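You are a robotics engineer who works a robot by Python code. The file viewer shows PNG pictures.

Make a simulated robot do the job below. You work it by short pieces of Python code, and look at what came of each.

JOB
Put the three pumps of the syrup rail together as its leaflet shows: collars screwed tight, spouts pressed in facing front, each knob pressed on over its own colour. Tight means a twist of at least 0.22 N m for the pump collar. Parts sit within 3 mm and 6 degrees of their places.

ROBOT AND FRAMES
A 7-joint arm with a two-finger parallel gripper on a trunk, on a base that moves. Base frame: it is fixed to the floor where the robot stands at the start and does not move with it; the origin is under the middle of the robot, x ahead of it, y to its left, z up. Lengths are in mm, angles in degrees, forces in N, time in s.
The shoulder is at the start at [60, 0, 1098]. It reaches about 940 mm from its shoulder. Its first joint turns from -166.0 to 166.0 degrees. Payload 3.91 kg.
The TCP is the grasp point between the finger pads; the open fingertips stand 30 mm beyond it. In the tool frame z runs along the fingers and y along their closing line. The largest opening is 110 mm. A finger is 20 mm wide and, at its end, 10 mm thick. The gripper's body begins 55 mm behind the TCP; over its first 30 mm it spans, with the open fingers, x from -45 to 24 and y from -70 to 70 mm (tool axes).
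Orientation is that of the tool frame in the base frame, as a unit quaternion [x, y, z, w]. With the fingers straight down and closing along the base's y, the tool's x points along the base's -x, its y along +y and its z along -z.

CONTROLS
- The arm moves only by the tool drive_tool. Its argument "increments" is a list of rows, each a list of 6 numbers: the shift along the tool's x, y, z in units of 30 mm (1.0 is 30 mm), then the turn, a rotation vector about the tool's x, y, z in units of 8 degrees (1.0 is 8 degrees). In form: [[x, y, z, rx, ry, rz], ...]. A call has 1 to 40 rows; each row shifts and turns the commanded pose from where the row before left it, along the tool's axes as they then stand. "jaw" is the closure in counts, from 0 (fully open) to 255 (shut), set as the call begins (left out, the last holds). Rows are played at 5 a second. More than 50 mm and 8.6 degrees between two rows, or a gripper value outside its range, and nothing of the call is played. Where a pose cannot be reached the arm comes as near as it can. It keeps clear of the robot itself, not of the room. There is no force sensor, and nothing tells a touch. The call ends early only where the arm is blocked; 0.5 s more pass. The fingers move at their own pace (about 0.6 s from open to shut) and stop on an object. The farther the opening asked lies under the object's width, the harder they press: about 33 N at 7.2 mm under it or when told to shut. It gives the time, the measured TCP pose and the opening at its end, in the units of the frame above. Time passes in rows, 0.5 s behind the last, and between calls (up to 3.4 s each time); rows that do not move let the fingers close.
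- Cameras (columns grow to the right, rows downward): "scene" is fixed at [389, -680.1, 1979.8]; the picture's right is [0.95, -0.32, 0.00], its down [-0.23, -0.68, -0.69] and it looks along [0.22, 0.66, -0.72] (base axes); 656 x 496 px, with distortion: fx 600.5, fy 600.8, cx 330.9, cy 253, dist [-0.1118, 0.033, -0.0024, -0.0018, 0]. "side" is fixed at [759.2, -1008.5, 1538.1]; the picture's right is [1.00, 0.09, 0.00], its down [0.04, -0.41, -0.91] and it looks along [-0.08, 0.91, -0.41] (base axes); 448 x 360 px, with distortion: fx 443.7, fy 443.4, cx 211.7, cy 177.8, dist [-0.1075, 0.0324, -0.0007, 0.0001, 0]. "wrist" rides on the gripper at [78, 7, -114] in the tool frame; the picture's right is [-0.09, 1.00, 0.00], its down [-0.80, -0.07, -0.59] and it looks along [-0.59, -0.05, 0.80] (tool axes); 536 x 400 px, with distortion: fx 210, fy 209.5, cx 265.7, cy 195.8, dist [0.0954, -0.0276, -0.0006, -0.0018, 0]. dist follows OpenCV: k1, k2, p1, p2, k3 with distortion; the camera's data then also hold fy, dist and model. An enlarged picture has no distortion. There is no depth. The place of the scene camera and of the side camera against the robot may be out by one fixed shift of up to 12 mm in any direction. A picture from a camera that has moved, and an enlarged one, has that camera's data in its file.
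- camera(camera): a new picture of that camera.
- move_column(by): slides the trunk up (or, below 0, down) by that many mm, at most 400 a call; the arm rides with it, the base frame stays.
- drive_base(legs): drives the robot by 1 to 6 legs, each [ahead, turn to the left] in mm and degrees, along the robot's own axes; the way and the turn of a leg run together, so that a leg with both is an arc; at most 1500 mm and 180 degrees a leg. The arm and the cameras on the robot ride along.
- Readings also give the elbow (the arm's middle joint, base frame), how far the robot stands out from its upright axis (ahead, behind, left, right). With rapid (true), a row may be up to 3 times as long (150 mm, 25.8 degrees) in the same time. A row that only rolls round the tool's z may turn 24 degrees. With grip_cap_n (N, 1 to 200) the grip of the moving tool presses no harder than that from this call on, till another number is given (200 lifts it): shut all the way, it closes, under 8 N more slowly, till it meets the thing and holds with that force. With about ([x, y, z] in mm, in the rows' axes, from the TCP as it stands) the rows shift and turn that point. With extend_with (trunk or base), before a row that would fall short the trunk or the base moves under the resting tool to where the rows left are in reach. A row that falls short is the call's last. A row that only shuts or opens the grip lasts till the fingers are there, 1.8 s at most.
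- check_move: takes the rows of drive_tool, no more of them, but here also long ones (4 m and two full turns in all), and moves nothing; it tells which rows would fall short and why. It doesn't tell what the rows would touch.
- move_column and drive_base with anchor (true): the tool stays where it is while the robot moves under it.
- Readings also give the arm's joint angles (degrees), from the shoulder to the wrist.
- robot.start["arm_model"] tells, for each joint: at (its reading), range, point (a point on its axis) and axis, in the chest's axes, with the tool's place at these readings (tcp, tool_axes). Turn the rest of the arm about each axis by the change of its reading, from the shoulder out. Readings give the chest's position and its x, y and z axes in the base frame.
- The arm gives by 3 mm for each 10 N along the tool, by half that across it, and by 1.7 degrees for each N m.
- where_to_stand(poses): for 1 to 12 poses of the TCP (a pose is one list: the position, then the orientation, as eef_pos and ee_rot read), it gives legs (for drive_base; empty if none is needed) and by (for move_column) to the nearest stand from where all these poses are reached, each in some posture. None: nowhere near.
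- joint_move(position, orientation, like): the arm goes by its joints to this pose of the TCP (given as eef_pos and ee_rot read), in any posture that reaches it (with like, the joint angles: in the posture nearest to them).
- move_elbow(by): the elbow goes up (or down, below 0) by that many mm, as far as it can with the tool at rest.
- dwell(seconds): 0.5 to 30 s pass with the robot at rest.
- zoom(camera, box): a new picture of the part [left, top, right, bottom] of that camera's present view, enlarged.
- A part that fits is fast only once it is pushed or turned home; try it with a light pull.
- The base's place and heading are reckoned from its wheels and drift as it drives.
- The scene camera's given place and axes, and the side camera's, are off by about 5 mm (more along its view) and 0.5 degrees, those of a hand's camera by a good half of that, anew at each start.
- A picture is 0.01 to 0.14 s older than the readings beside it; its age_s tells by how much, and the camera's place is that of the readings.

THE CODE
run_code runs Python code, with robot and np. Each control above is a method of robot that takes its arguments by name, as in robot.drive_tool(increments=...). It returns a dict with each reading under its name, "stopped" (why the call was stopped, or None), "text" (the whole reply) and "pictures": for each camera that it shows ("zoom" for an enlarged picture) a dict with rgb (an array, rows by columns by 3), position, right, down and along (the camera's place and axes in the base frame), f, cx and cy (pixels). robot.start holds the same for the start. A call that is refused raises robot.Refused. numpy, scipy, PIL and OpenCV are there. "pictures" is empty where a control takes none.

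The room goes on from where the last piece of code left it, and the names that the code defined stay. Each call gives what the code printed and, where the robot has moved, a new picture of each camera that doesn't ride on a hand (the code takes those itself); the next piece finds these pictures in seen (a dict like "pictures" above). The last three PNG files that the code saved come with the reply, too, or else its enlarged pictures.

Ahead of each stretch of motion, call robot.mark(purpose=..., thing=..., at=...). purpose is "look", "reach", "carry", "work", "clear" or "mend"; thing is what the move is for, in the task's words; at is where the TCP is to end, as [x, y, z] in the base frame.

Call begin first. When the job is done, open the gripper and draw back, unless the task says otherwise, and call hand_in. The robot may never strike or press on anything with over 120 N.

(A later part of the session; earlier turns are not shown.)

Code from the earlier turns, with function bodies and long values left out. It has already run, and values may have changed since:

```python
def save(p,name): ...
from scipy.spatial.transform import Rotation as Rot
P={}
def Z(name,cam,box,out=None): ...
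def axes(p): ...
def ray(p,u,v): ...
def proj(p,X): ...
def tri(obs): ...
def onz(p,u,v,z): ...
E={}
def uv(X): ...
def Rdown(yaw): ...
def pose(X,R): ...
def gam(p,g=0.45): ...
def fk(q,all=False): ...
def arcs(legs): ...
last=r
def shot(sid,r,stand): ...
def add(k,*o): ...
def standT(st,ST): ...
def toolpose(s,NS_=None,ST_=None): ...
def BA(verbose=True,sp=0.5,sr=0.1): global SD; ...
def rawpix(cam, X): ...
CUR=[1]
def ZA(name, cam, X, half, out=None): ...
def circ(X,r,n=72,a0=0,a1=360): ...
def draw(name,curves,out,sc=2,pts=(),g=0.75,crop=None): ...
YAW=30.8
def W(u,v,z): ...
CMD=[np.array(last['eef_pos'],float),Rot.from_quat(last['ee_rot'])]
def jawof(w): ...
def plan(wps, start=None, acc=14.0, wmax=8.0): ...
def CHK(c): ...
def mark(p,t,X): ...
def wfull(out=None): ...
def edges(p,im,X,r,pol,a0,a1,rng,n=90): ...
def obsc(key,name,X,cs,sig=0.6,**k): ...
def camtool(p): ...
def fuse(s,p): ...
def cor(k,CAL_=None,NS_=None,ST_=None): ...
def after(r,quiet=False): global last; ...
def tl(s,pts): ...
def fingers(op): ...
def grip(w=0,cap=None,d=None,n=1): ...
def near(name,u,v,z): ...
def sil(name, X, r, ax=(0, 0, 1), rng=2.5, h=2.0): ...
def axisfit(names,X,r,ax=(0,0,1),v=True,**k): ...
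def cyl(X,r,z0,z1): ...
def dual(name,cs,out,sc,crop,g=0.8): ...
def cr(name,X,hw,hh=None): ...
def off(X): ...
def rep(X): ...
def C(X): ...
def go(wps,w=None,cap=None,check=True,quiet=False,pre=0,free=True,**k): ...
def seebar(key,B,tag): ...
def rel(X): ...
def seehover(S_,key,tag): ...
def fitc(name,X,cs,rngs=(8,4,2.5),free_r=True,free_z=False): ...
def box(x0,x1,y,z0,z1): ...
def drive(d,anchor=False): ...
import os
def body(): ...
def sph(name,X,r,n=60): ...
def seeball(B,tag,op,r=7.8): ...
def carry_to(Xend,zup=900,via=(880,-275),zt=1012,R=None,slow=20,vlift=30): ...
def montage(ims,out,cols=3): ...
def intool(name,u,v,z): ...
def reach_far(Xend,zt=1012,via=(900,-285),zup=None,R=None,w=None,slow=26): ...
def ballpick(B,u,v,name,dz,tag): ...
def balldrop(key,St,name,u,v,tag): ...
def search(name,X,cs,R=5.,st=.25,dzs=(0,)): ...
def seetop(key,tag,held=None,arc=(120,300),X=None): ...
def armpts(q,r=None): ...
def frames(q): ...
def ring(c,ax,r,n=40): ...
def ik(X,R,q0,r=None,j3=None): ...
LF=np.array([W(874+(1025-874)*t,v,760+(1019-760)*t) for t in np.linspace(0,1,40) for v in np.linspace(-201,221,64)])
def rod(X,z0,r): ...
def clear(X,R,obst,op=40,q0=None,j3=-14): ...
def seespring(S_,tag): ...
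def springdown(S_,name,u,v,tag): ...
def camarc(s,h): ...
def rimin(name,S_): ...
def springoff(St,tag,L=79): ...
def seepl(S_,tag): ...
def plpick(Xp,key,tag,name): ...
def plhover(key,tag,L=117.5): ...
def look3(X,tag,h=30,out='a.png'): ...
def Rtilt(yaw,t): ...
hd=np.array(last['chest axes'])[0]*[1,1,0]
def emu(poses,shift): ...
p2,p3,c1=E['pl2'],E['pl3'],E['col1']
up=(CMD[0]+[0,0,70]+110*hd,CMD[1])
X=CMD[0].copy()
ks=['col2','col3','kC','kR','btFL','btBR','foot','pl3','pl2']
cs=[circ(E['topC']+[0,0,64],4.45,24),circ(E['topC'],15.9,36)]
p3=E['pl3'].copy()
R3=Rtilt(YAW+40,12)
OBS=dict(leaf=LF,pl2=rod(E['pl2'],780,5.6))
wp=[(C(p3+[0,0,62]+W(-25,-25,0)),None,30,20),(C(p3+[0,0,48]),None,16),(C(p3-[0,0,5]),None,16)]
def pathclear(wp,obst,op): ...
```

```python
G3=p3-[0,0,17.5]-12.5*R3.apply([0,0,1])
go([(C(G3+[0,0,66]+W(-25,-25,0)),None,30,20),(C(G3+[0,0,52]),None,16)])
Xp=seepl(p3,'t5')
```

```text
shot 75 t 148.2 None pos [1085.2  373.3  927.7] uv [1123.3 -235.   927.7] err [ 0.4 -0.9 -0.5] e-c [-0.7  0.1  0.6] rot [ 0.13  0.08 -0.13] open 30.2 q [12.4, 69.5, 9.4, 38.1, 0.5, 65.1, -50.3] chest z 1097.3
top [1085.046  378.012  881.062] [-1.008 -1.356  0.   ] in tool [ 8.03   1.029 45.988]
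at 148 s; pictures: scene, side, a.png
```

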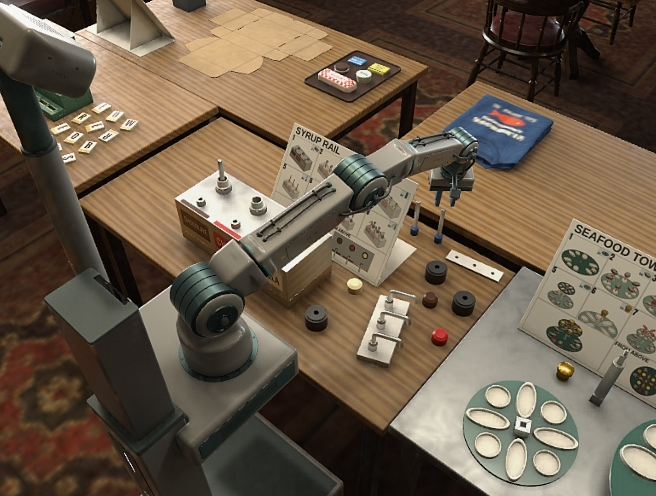

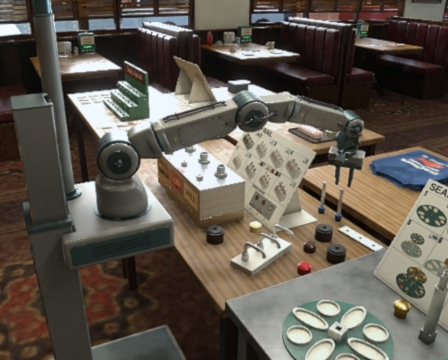

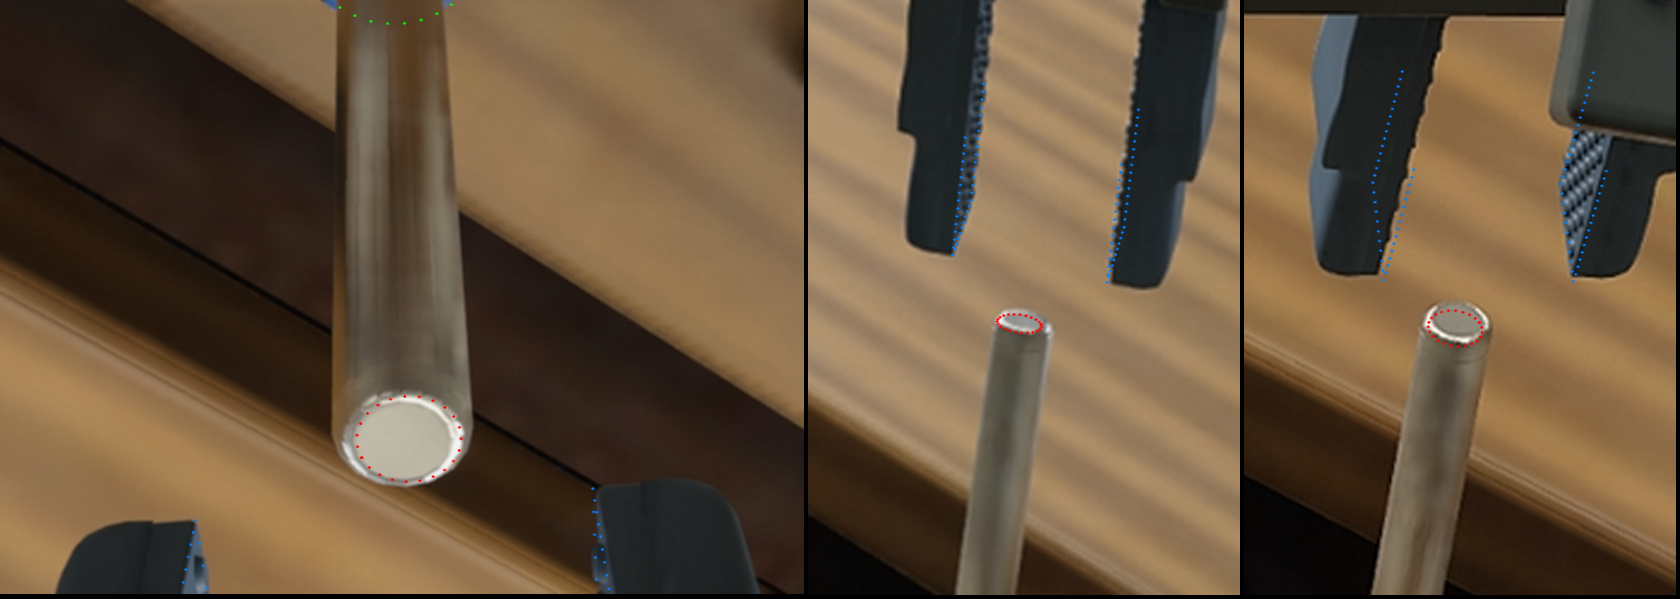

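```python
Xp=onz(cor('t5w'),404/1.5,440/1.5,881.3);add('pl3',('t5w',404/1.5,440/1.5,2))
T,M=toolpose(CUR[0]);Gw=Xp-[0,0,17.5]-12.5*M[:,2];dd=Gw-T;print(dd);G=CMD[0]+dd*[.7,.7,1]
go([(G+[0,0,38],None,14,6),(G,None,15)],w=26)
Xw=seepl(Xp,'t6');T,M=toolpose(CUR[0]);st=M.T@(Xw-[0,0,17.5]-T);print(st)
assert abs(st[0])<3 and abs(st[1])<2.5
op=grip(0,cap=25,d=[0,st[1]*.8,0] if abs(st[1])>.6 else None,n=3);assert 8<op<13
```

```text
[ -1.027  -0.673 -51.687]
shot 76 t 149.4 None pos [1083.7  372.   875.9] uv [1121.4 -235.3  875.9] err [-0.4 -1.7 -0.7] e-c [-0.7  1.4 -0.2] rot [ 0.06  0.11 -0.18] open 25.9 q [12.5, 72.7, 9.4, 40.0, 0.4, 59.9, -50.9] chest z 1097.3
top [1086.81   377.235  881.3  ] [ 1.466 -0.544  0.   ] in tool [-4.324 -1.775 -4.591]
[-0.686 -1.819 12.527]
shot 77 t 150.3 None pos [1084.7  372.6  877.5] uv [1122.5 -235.3  877.5] err [-0.9 -0.6  1. ] e-c [-1.1 -0.  -0.4] rot [ 0.11  0.14 -0.15] open 11.3 q [12.5, 73.2, 9.4, 38.9, 0.4, 60.5, -51.0] chest z 1097.2
at 150 s; pictures: scene, side, a.png
```

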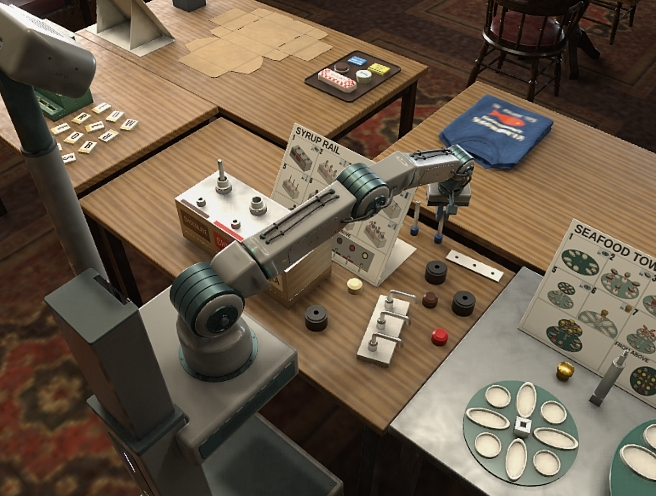

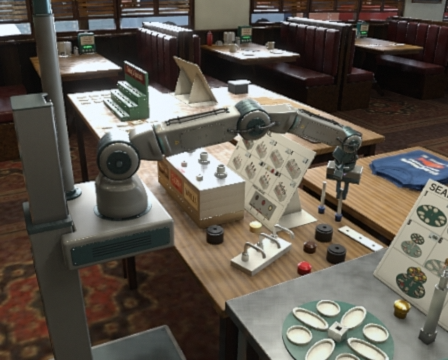

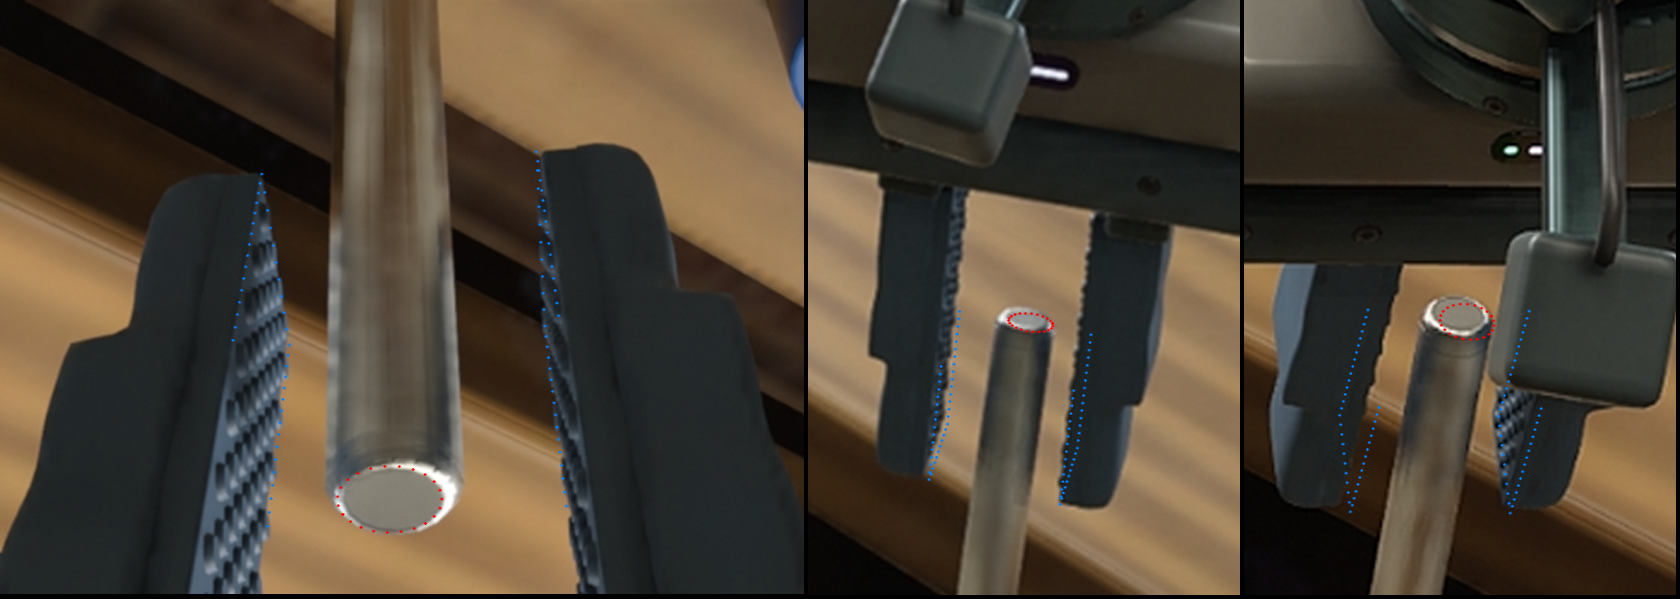

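```python
T,M=toolpose(76);PT=M.T@(Xw-[0,0,100.5]-T);PT[1]=0.2;print(PT)
def plhover(key,tag,PT):
    St=seetop(key,tag,arc=(130,290));T,M=toolpose(CUR[0]);Xb=T+M@PT
    ZA(tag+'x','wrist',Xb-[0,0,8],26);n=tag+'x';cs=[(11.85,0,0,*camarc(CUR[0],130)),(11.85,-21.3,0,*camarc(CUR[0],70))]
    Xw=fitc(n,search(n,Xb,cs,R=4),cs,rngs=(3,2),free_r=False)[0];print('piston top in tool',M.T@(Xw-T),'minus barrel',Xw-St)
    ims=[draw(n,[circ(Xw,11.85,48),circ(Xw-[0,0,21.3],11.85,48),circ(St,15.9,48)],None,sc=1.4,g=.7)]
    for k in 'ds':
        try:
            Sr=rimin(tag+k,St);Xk=Xw-St+Sr
            nn,o,w,g=sil(tag+k,Xk-[0,0,10],11.85,rng=2);print(k,np.round(nn,2),'resid',round(o,2),'r',round(w,2),round(g))
            ims.append(draw(tag+k,[circ(Xk,11.85,36),circ(Sr,15.9,36)],None,sc=4,crop=cr(tag+k,Sr+[0,0,12],66,69),g=.8))
        except Exception as e: print(k,e)
    montage(ims,'a.png',3);return St,(Xw-St)[:2],(Xw-St)[2]-22.3
S_=E['topR'].copy();mark('carry','plunger',S_+[0,0,59]);X=CMD[0].copy();Rn=Rtilt(YAW+20,12)
H=S_+[0,0,22.3+8]-Rn.apply(PT)
wp=[(X+[0,0,45],None,18,20),(C(W(1060,-300,955)),None,34,35),(C(W(880,-280,1096)),Rn,45,80),(C(np.r_[H[:2],1094]),None,45,18),(C(H),None,16)]
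assert pathclear(wp,OBS,11)>=20
go(wp)
St,d,gap=plhover('topR','t7',PT);print(d,gap)
```

```text
[16.571  0.2   93.713]
22 {'leaf': ('body', 33, array([1116., -243.,  925.])), 'pl2': ('fing', 44, array([1124., -235.,  891.]))} [-29.  14.   9. 114.  -9.  41.  23.] every row is in reach
shot 78 t 155.1 None pos [ 594.9  506.1 1075.2] uv [ 770.1  130.1 1075.2] err [-0.4  0.3  3.5] e-c [-2.6  1.3  1.4] rot [ 0.24  0.06 -0.15] open 11.3 q [-18.7, 14.2, 21.1, 114.1, -13.1, 41.6, 27.2] chest z 1097.2
topR [596.327 507.312 945.768] (287, 0.42) d [-0.666 -0.957  0.   ] in tool [ 25.671  -1.321 126.871]
piston top in tool [17.565 -0.04  93.498] minus barrel [-0.336  1.43  34.336]
d [ 0.99  0.11 -0.  ] resid 0.47 r 11.82 96
s [ 0.99 -0.17  0.  ] resid 0.17 r 11.85 99
[-0.336  1.43 ] 12.035935924692534
at 155 s; pictures: scene, side, a.png
```

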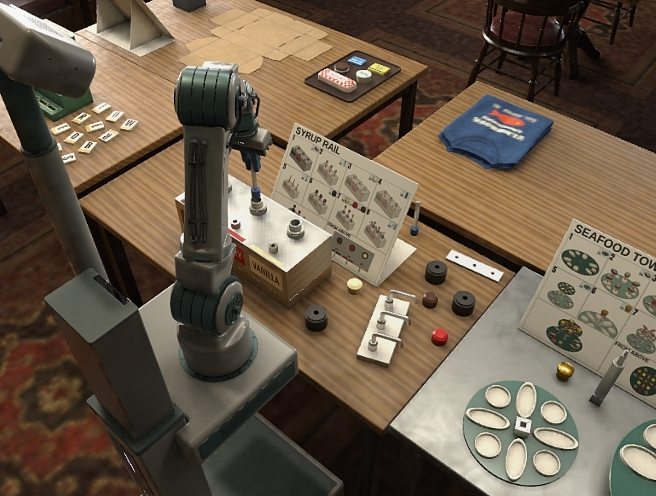

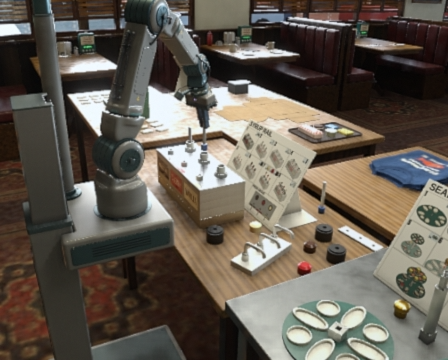

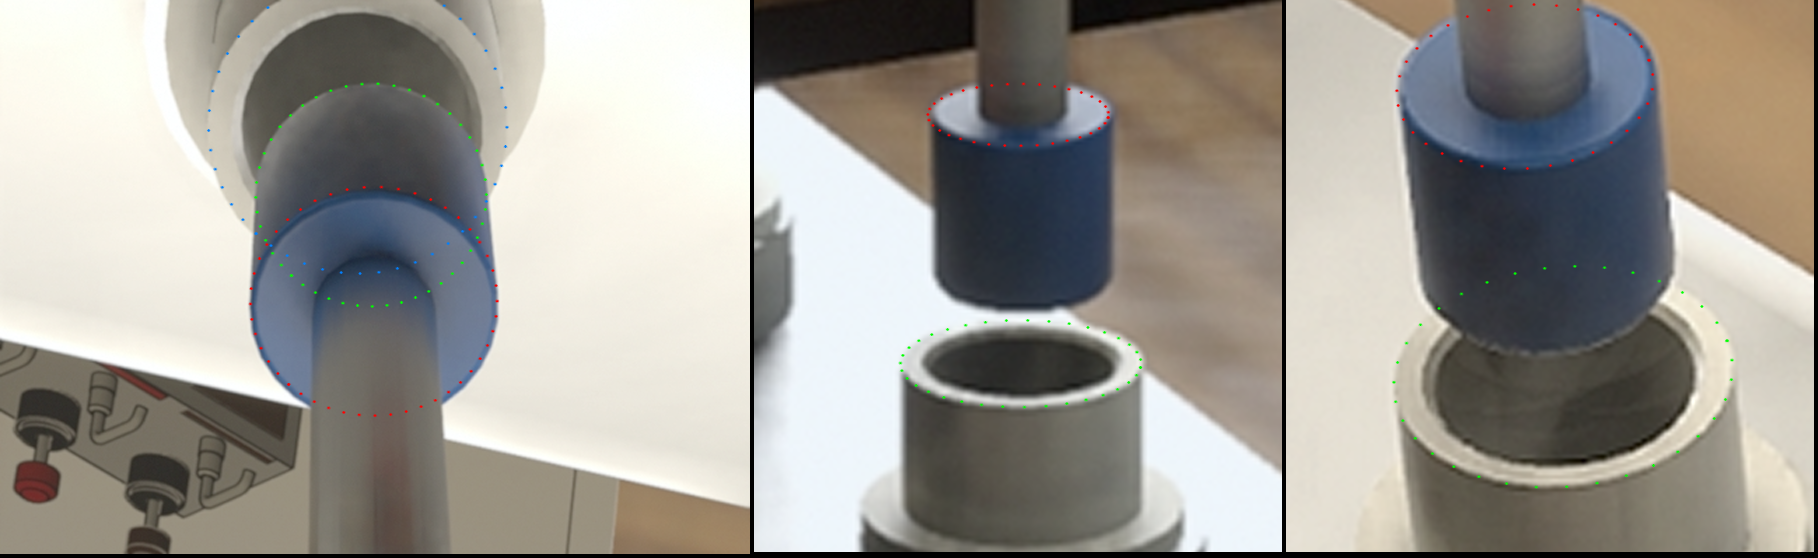

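```python
add('topR',('t7w',*proj(cor('t7w'),St)[0],1.0))
X=CMD[0]+[0.1,-1.1,0]
go([(X+[0,0,-6],None,6,2),(X+[0,0,-19],None,5)])
look3(St+[0,0,6],'t8')
T,M=toolpose(CUR[0]);print('piston bottom depth',St[2]-((T+M@PT)[2]-22.3))
```

```text
shot 79 t 156.4 None pos [ 596.5  503.3 1054.2] uv [ 770.   126.9 1054.2] err [ 1.  -1.5  1.5] e-c [-0.4  0.7 -0.5] rot [ 0.15 -0.04 -0.16] open 11.3 q [-19.3, 15.8, 20.4, 115.8, -14.5, 38.6, 28.5] chest z 1097.2
piston bottom depth 8.9207303317869
at 156 s; pictures: scene, side, a.png
```

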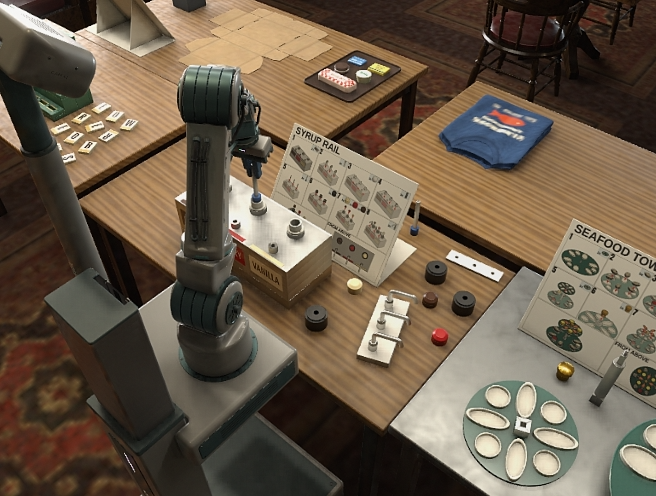

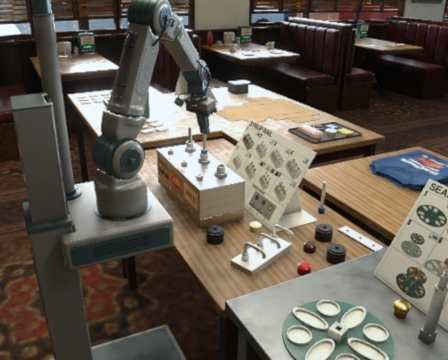

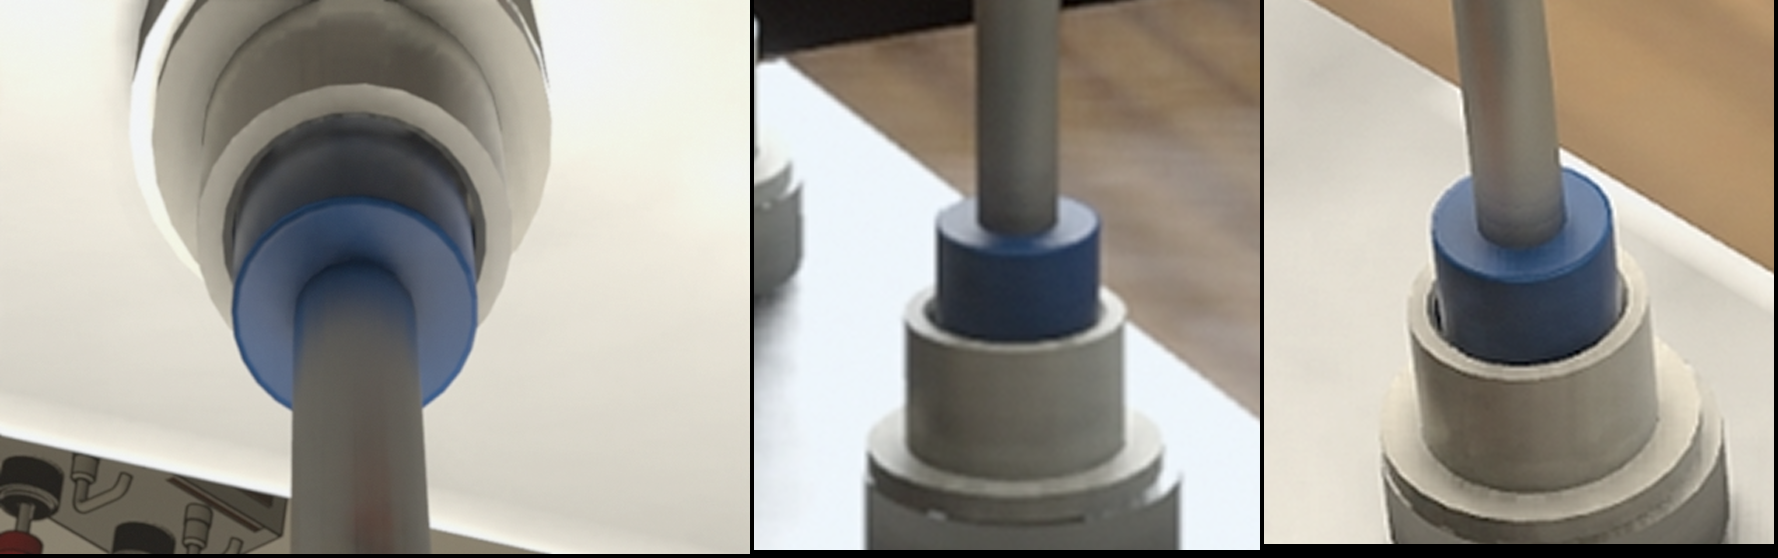

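```python
go([(CMD[0]+[-0.3,0.4,-43],None,16,0),(CMD[0]+[-0.3,0.4,-51],None,6)],free=False)
mark('clear','plunger',St+[0,0,120]);grip(30,cap=200,n=2)
look3(St+[0,0,35],'t9',h=45)
p2=E['pl2'].copy();X=CMD[0].copy();OBS=dict(leaf=LF,rodR=rod(E['topR']+[0,0,63],946,5.6),rodC=rod(E['topC']+[0,0,63],946,5.6))
for yw,tl_ in[(75,0),(75,8),(60,8),(90,10)]:
    R2=Rtilt(YAW+yw,tl_);G2=p2-[0,0,17.5]-12.5*R2.apply([0,0,1])
    wp=[(np.r_[X[:2],1080],None,30,24),(C(W(880,-290,1040)),Rtilt(YAW+45,8),45,80),(C(W(1085,-305,945)),R2,40,35),(C(G2+[0,0,54]+W(0,-50,0)),None,28,20),(C(G2+[0,0,52]),None,16),(C(G2),None,16)]
    print(yw,tl_);pathclear(wp,dict(leaf=LF),30)
```

```text
shot 80 t 157.8 None pos [ 595.4  505.4 1002.7] uv [ 770.3  129.3 1002.7] err [0.3 0.3 1. ] e-c [-0.9  0.7  0.3] rot [ 0.09 -0.04 -0.02] open 11.3 q [-22.3, 20.9, 17.5, 118.7, -19.2, 31.1, 33.2] chest z 1097.3
shot 81 t 158.5 None pos [ 595.2  505.7 1002.5] uv [ 770.2  129.7 1002.5] err [0.1 0.6 0.8] e-c [-0.9  0.7  0.3] rot [ 0.09 -0.04 -0.01] open 30.2 q [-22.3, 20.9, 17.5, 118.7, -19.3, 31.1, 33.2] chest z 1097.2
75 0
28 {'leaf': ('body', 24, array([1109., -192.,  930.]))} [  6.  76.  18.  34. -18.  72. -71.] every row is in reach
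75 8
28 {'leaf': ('body', 20, array([1108., -178.,  928.]))} [  9.  74.  18.  38. -10.  67. -76.] every row is in reach
60 8
28 {'leaf': ('body', 16, array([1108., -193.,  929.]))} [  9.  72.  18.  43. -10.  63. -60.] every row is in reach
90 10
28 {'leaf': ('body', 27, array([1107., -211.,  931.]))} [  9.  77.  18.  32.  -7.  73. -93.] every row is in reach
at 159 s; pictures: scene, side, a.png
```

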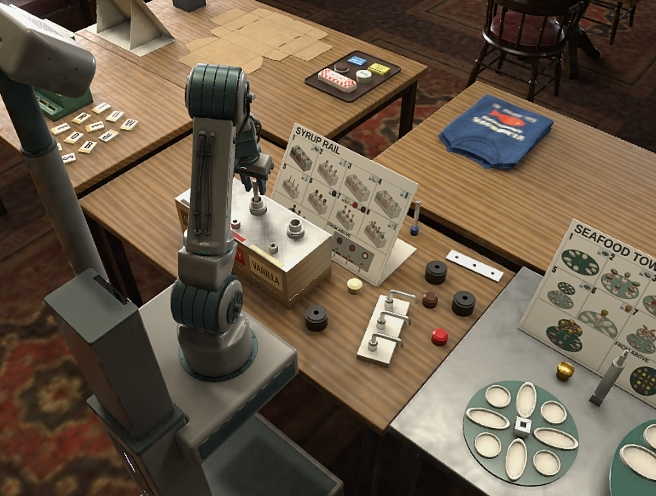

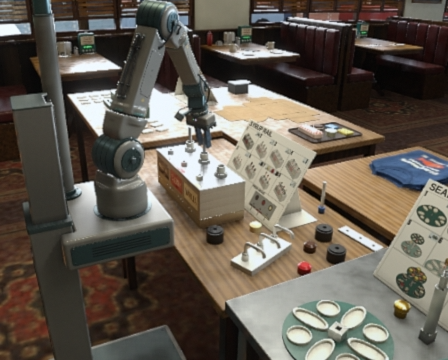

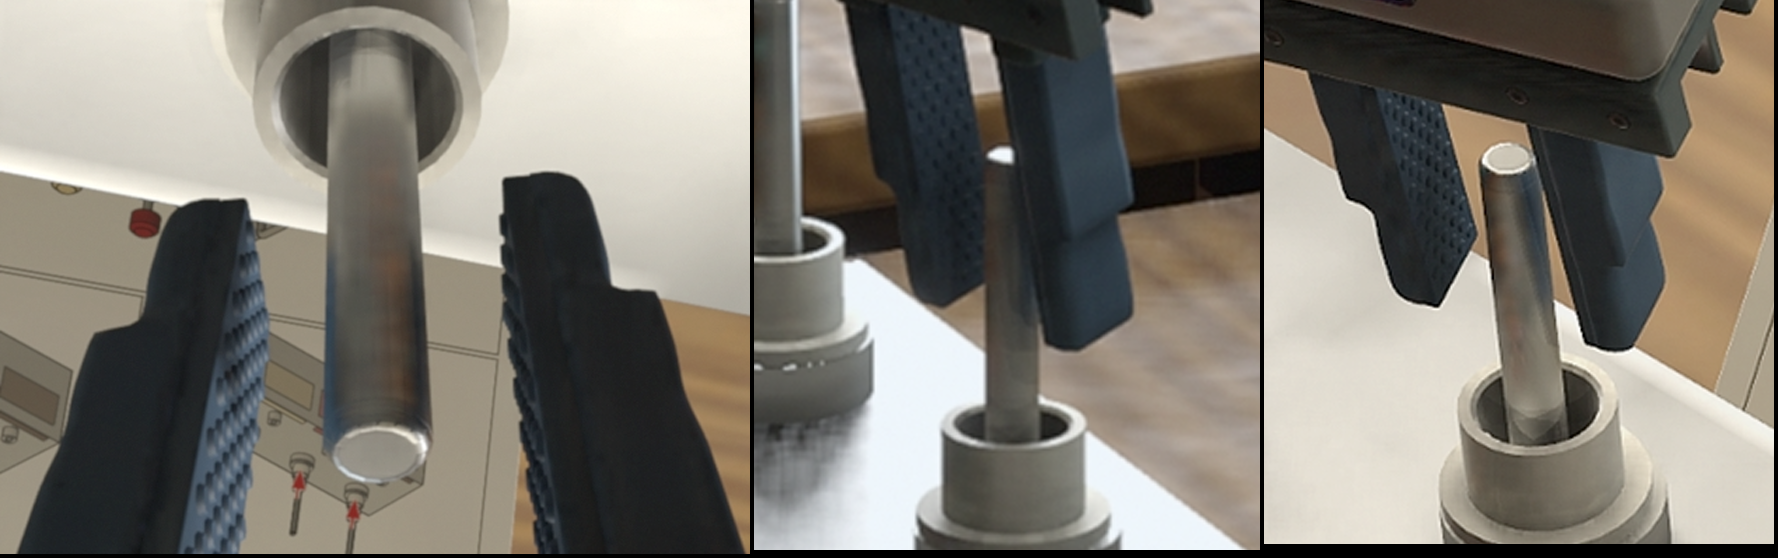

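```python
R2=Rdown(YAW+80);G2=p2-[0,0,5]
mark('reach','plunger',G2)
wp=[(np.r_[X[:2],1080],None,30,24),(C(W(880,-290,1040)),Rtilt(YAW+48,5),45,80),(C(W(1085,-305,945)),R2,40,35),(C(G2+[0,0,54]+W(0,-50,0)),None,28,20),(C(G2+[0,0,52]),None,16)]
assert pathclear(wp,dict(leaf=LF),30)>=22
go(wp)
Xp=seepl(p2,'u1')
```

```text
25 {'leaf': ('body', 25, array([1109., -188.,  929.]))} [  6.  72.  18.  33. -17.  76. -77.] every row is in reach
shot 82 t 164.0 None pos [1032.9  430.7  929.7] uv [1107.8 -158.9  929.7] err [-1.4  0.4  1.5] e-c [-1.9  0.3  1.8] rot [ 0.07  0.17 -0.31] open 30.2 q [5.3, 71.9, 16.0, 32.9, -15.6, 76.4, -76.8] chest z 1097.3
top [1033.271  431.115  880.726] [-1.122 -0.744  0.   ] in tool [ 2.17   0.379 48.958]
at 164 s; pictures: scene, side, a.png
```

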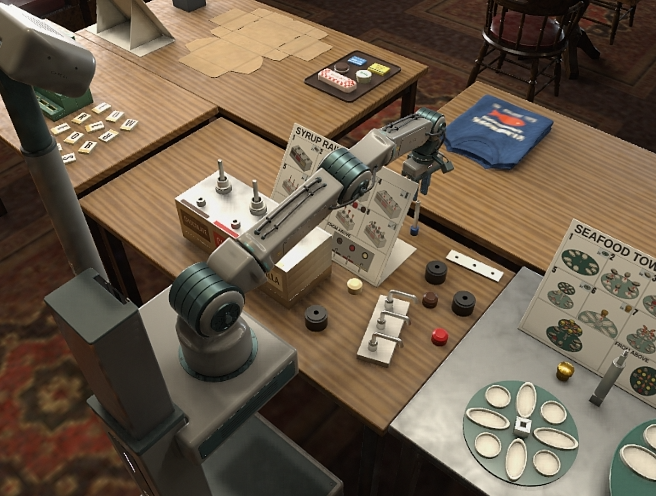

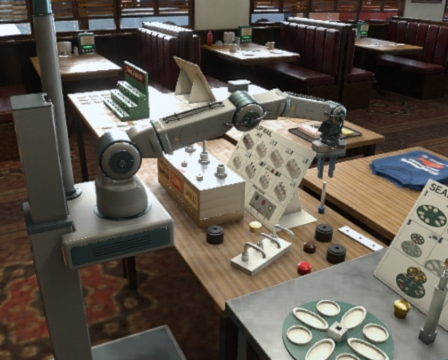

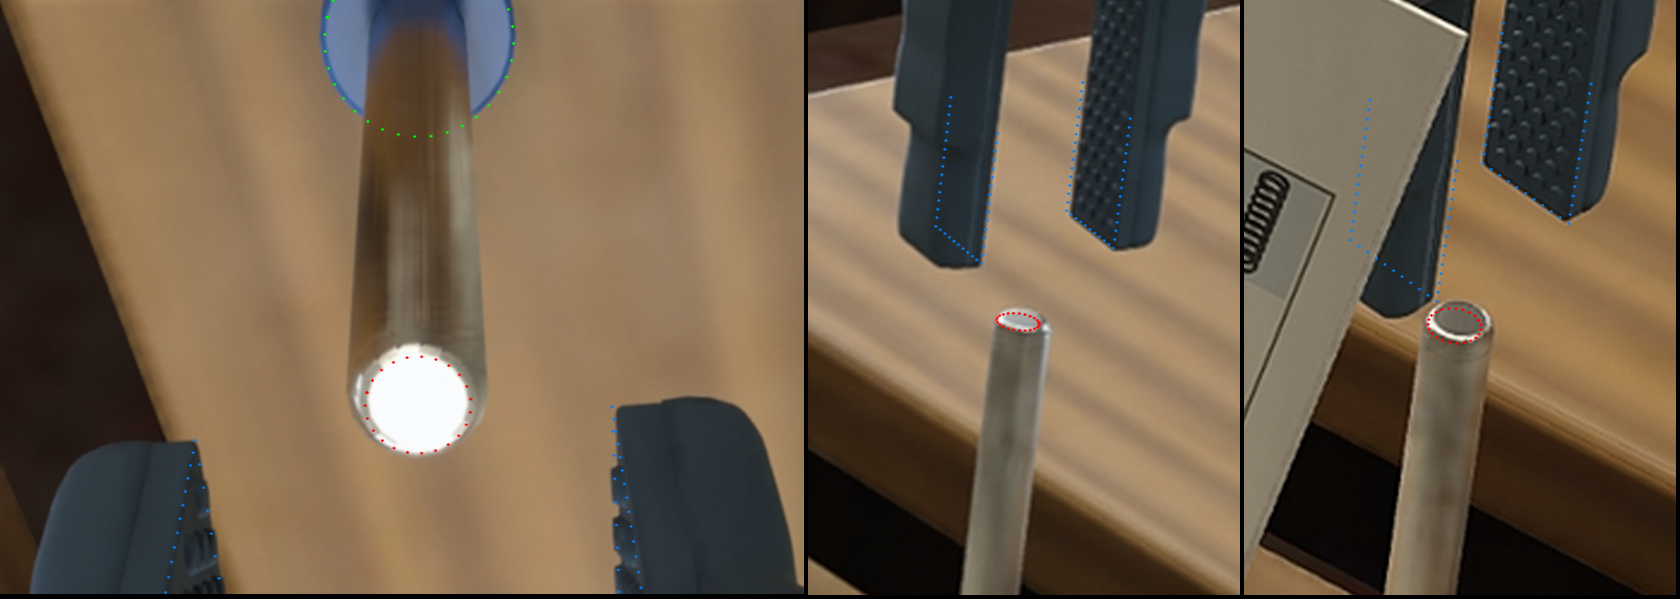

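```python
Xp[2]=881.2
st=plpick(Xp,'pl2','u2','u1w');os.replace('a.png','b.png')
PT=np.array([st[0]*.5,0.2,st[2]+100.5]);print(PT)
S_=E['topV'].copy();mark('carry','plunger',S_+[0,0,59]);X=CMD[0].copy();Rn=Rdown(YAW+20)
H=S_+[0,0,22.3+8]-Rn.apply(PT)
wp=[(X+[0,0,36],None,16,16),(C(W(1092,-305,945)),None,30,35),(C(W(880,-290,1092)),Rdown(YAW+45),45,80),(C(np.r_[H[:2],1092]),Rn,45,18),(C(H),None,16)]
assert pathclear(wp,dict(leaf=LF,rodR=OBS['rodR']),11)>=22
go(wp)
St,d,gap=plhover('topV','u3',PT);print(d,gap)
```

```text
shot 83 t 165.2 None pos [1033.4  427.4  874.2] uv [1106.5 -162.   874.2] err [-1.3 -1.3 -0.6] e-c [-2.2 -0.6 -0.5] rot [-0.01  0.11 -0.21] open 26.0 q [5.6, 75.6, 15.5, 34.4, -15.8, 71.3, -76.7] chest z 1097.4
top [1033.558  428.997  881.2  ] [ 0.287 -2.118  0.   ] in tool [ 0.838  0.265 -7.039]
shot 84 t 166.5 None pos [1032.9  427.6  874.3] uv [1106.2 -161.6  874.3] err [-1.7 -0.6 -0.4] e-c [-0.7  0.6  0.5] rot [-0.09  0.17 -0.24] open 11.2 q [5.6, 75.6, 15.5, 34.4, -15.8, 71.4, -76.8] chest z 1097.3
[ 0.419  0.2   93.461]
22 {'leaf': ('body', 21, array([1103., -206.,  921.])), 'rodR': ('fing', 108, array([ 773.,   -5., 1068.]))} [ -6.  12.  16. 118.  -4.  51.   3.] every row is in reach
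Traceback (most recent call last):
  File "code98", line 8, in <module>
    assert pathclear(wp,dict(leaf=LF,rodR=OBS['rodR']),11)>=22
           ^^^^^^^^^^^^^^^^^^^^^^^^^^^^^^^^^^^^^^^^^^^^^^^^^^^
AssertionError
at 167 s; pictures: scene, side, b.png
```

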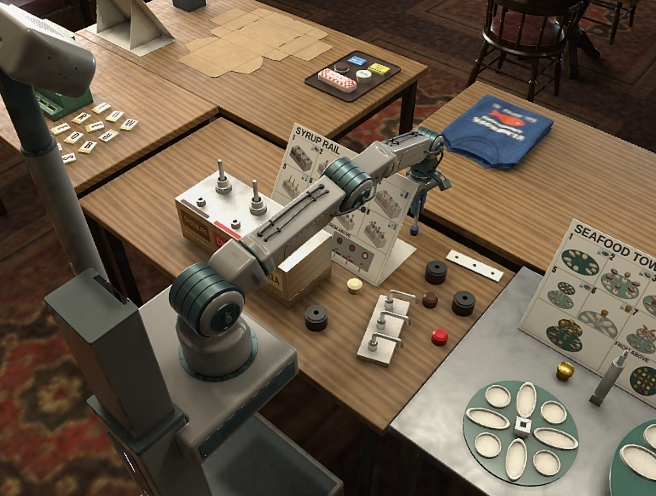

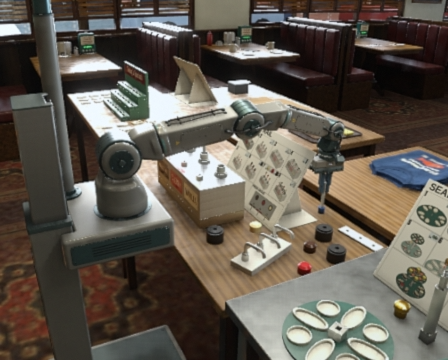

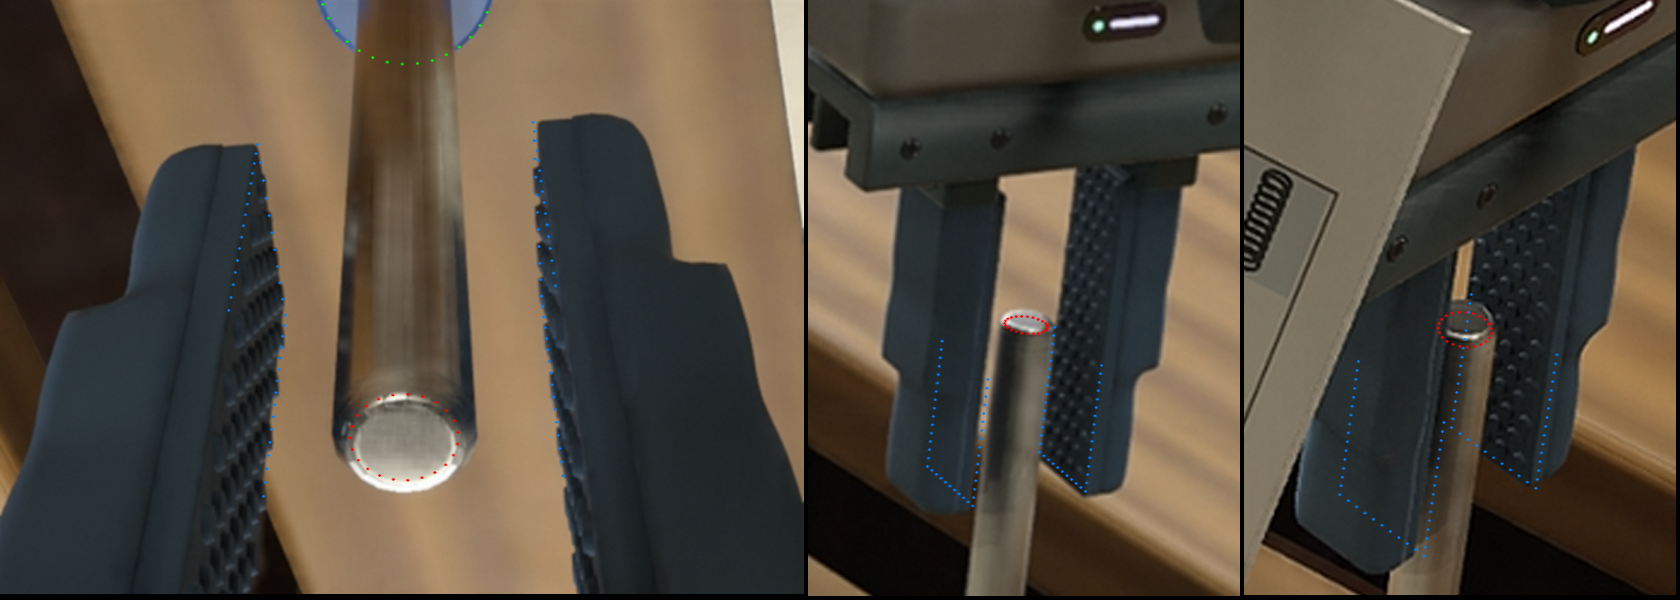

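```python
wp=[(X+[0,0,28],None,14,13),(C(W(1100,-300,925)),None,30,35),(C(W(880,-295,1092)),Rdown(YAW+45),45,80),(C(np.r_[H[:2],1092]),Rn,45,18),(C(H),None,16)]
assert pathclear(wp,dict(leaf=LF,rodR=OBS['rodR']),11)>=22
go(wp)
St,d,gap=plhover('topV','u3',PT);print(d,gap)
```

```text
22 {'leaf': ('body', 25, array([1107., -184.,  906.])), 'rodR': ('fing', 108, array([ 773.,   -5., 1068.]))} [ -6.  12.  16. 118.  -4.  51.   3.] every row is in reach
shot 85 t 171.4 None pos [ 668.4  391.5 1070.8] uv [ 774.6   -5.9 1070.8] err [1.8 0.3 3.2] e-c [-2.1  0.  -1.9] rot [-0.07 -0.11  0.01] open 11.2 q [-3.3, 11.9, 18.2, 117.1, -4.8, 51.8, 3.6] chest z 1097.3
topV [666.633 389.383 945.819] (308, 0.32) d [ 0.113 -1.918  0.   ] in tool [  3.575  -0.054 124.941]
piston top in tool [ 0.637  0.043 93.462] minus barrel [ 1.711  2.386 31.48 ]
d [ 1.    0.06 -0.  ] resid 0.35 r 11.86 133
s [ 0.97 -0.25  0.  ] resid 0.04 r 11.86 132
[1.711 2.386] 9.179622243376865
at 171 s; pictures: scene, side, a.png
```

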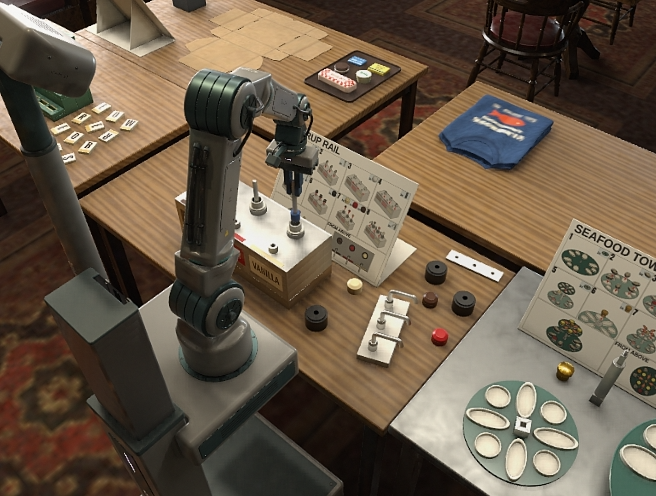

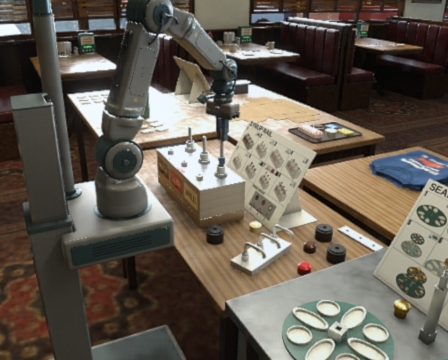

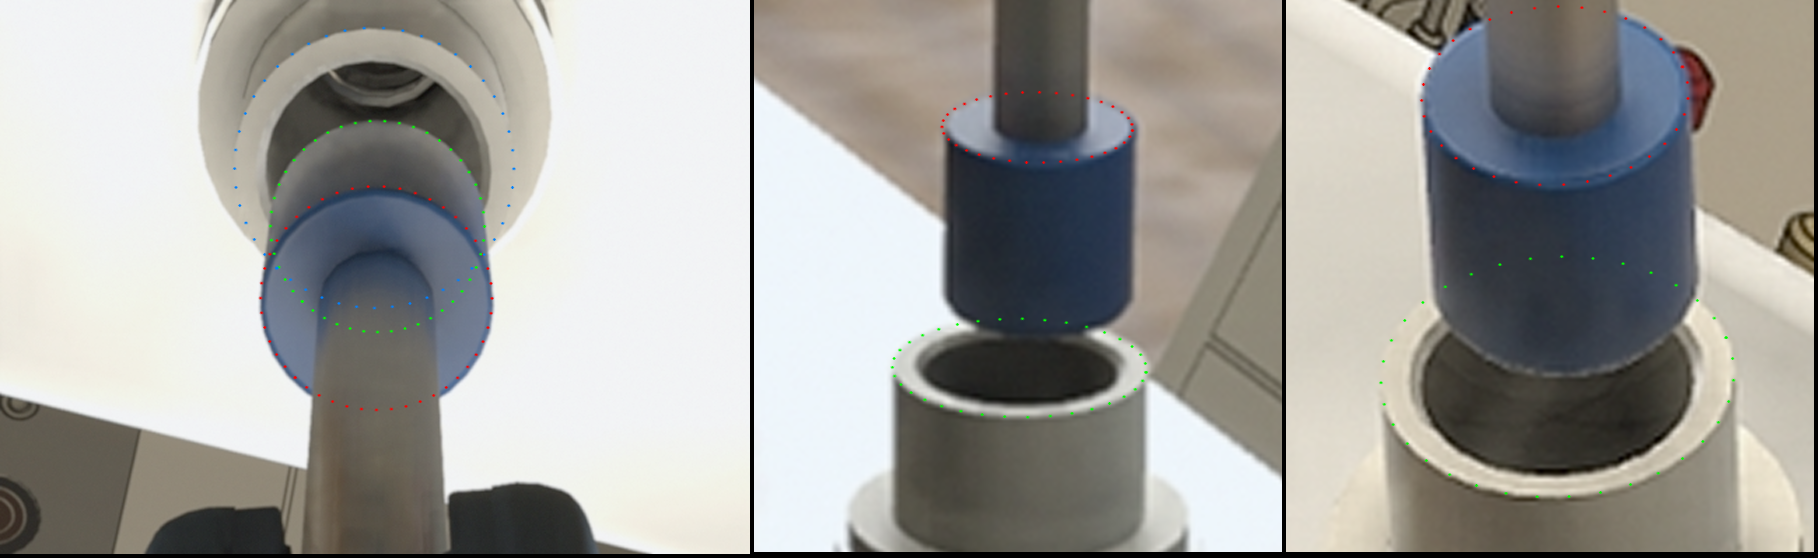

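```python
add('topV',('u3w',*proj(cor('u3w'),St)[0],1.0))
X=CMD[0]+[-1.7,-1.9,0]
go([(X+[0,0,-3.5],None,5,2),(X+[0,0,-16],None,5)])
look3(St+[0,0,6],'u4')
T,M=toolpose(CUR[0]);dep=St[2]-((T+M@PT)[2]-22.3);print('piston bottom depth',dep)
```

```text
shot 86 t 172.4 None pos [ 667.   389.7 1052.2] uv [ 772.5   -6.7 1052.2] err [2.1 0.4 0.7] e-c [ 0.7  1.3 -0.9] rot [-0.02 -0.01  0.12] open 11.2 q [-3.6, 13.1, 18.0, 119.1, -5.5, 48.7, 4.1] chest z 1097.3
piston bottom depth 9.344960872579463
at 172 s; pictures: scene, side, a.png
```

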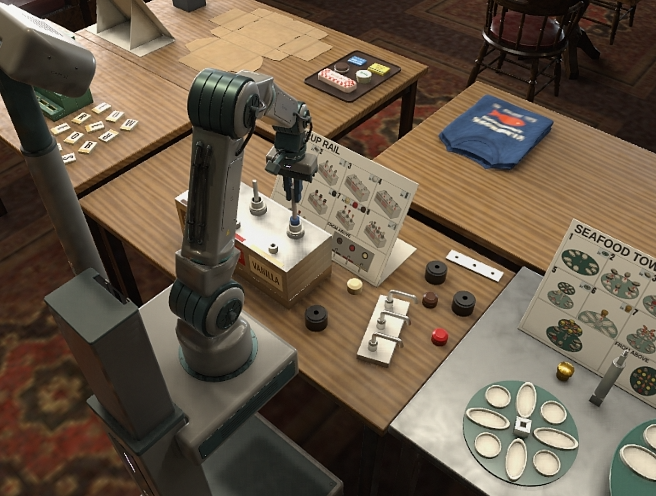

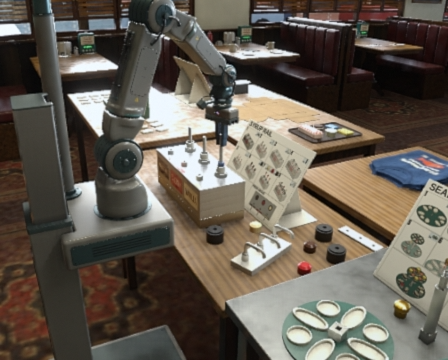

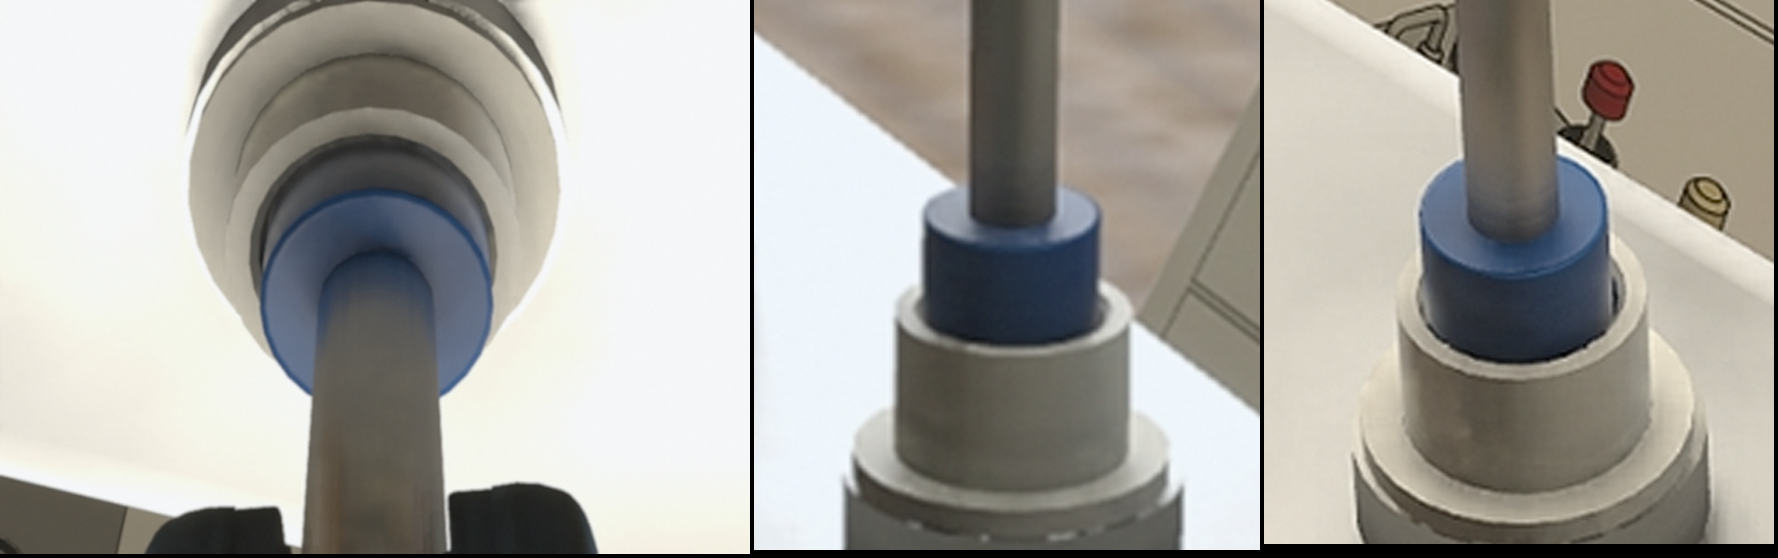

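```python
go([(CMD[0]+[0.3,0,-43],None,16,0),(CMD[0]+[0.3,0,-51.5],None,6)],free=False)
mark('clear','plunger',St+[0,0,120]);grip(34,cap=200,n=2)
ims=[]
for k in'CRV':
    S_=E['top'+k]
    for c in('side','scene'):
        n='v'+k+c;ZA(n,c,S_+[0,0,30],50);Sr=rimin(n,S_)
        ims.append(draw(n,[circ(Sr+[0,0,62.3],4.45,24),circ(Sr,15.9,36)],None,sc=2.2,crop=cr(n,S_+[0,0,30],68,115)))
montage(ims,'a.png',6)
c=E['col1'];ZA('v1','side',c-[0,0,20],45);ZA('v2','scene',c-[0,0,20],45)
cs=[circ(c,23.9,48),circ(c-[0,0,5],28.6,48),circ(c-[0,0,40.5],28.6,48),circ(c,6.55,24)]
montage([draw('v1',cs,None,sc=4,crop=cr('v1',c-[0,0,20],90,80),g=.5),draw('v2',cs,None,sc=3.2,crop=cr('v2',c-[0,0,20],110,100),g=.5)],'b.png',2)
```

```text
shot 87 t 173.8 None pos [ 666.2  390.4 1000.9] uv [ 772.2   -5.7 1000.9] err [1.1 1.1 0.8] e-c [ 0.1 -0.7 -0.1] rot [-0.03 -0.03  0.12] open 11.2 q [-5.0, 18.4, 16.9, 122.1, -8.2, 40.6, 6.6] chest z 1097.3
shot 88 t 174.5 None pos [ 666.2  390.4 1000.8] uv [ 772.1   -5.7 1000.8] err [1.  1.1 0.8] e-c [ 0.1 -0.7 -0.2] rot [-0.13 -0.08 -0.01] open 34.0 q [-5.0, 18.4, 16.9, 122.1, -8.2, 40.6, 6.6] chest z 1097.3
at 175 s; pictures: scene, side, a.png, b.png
```

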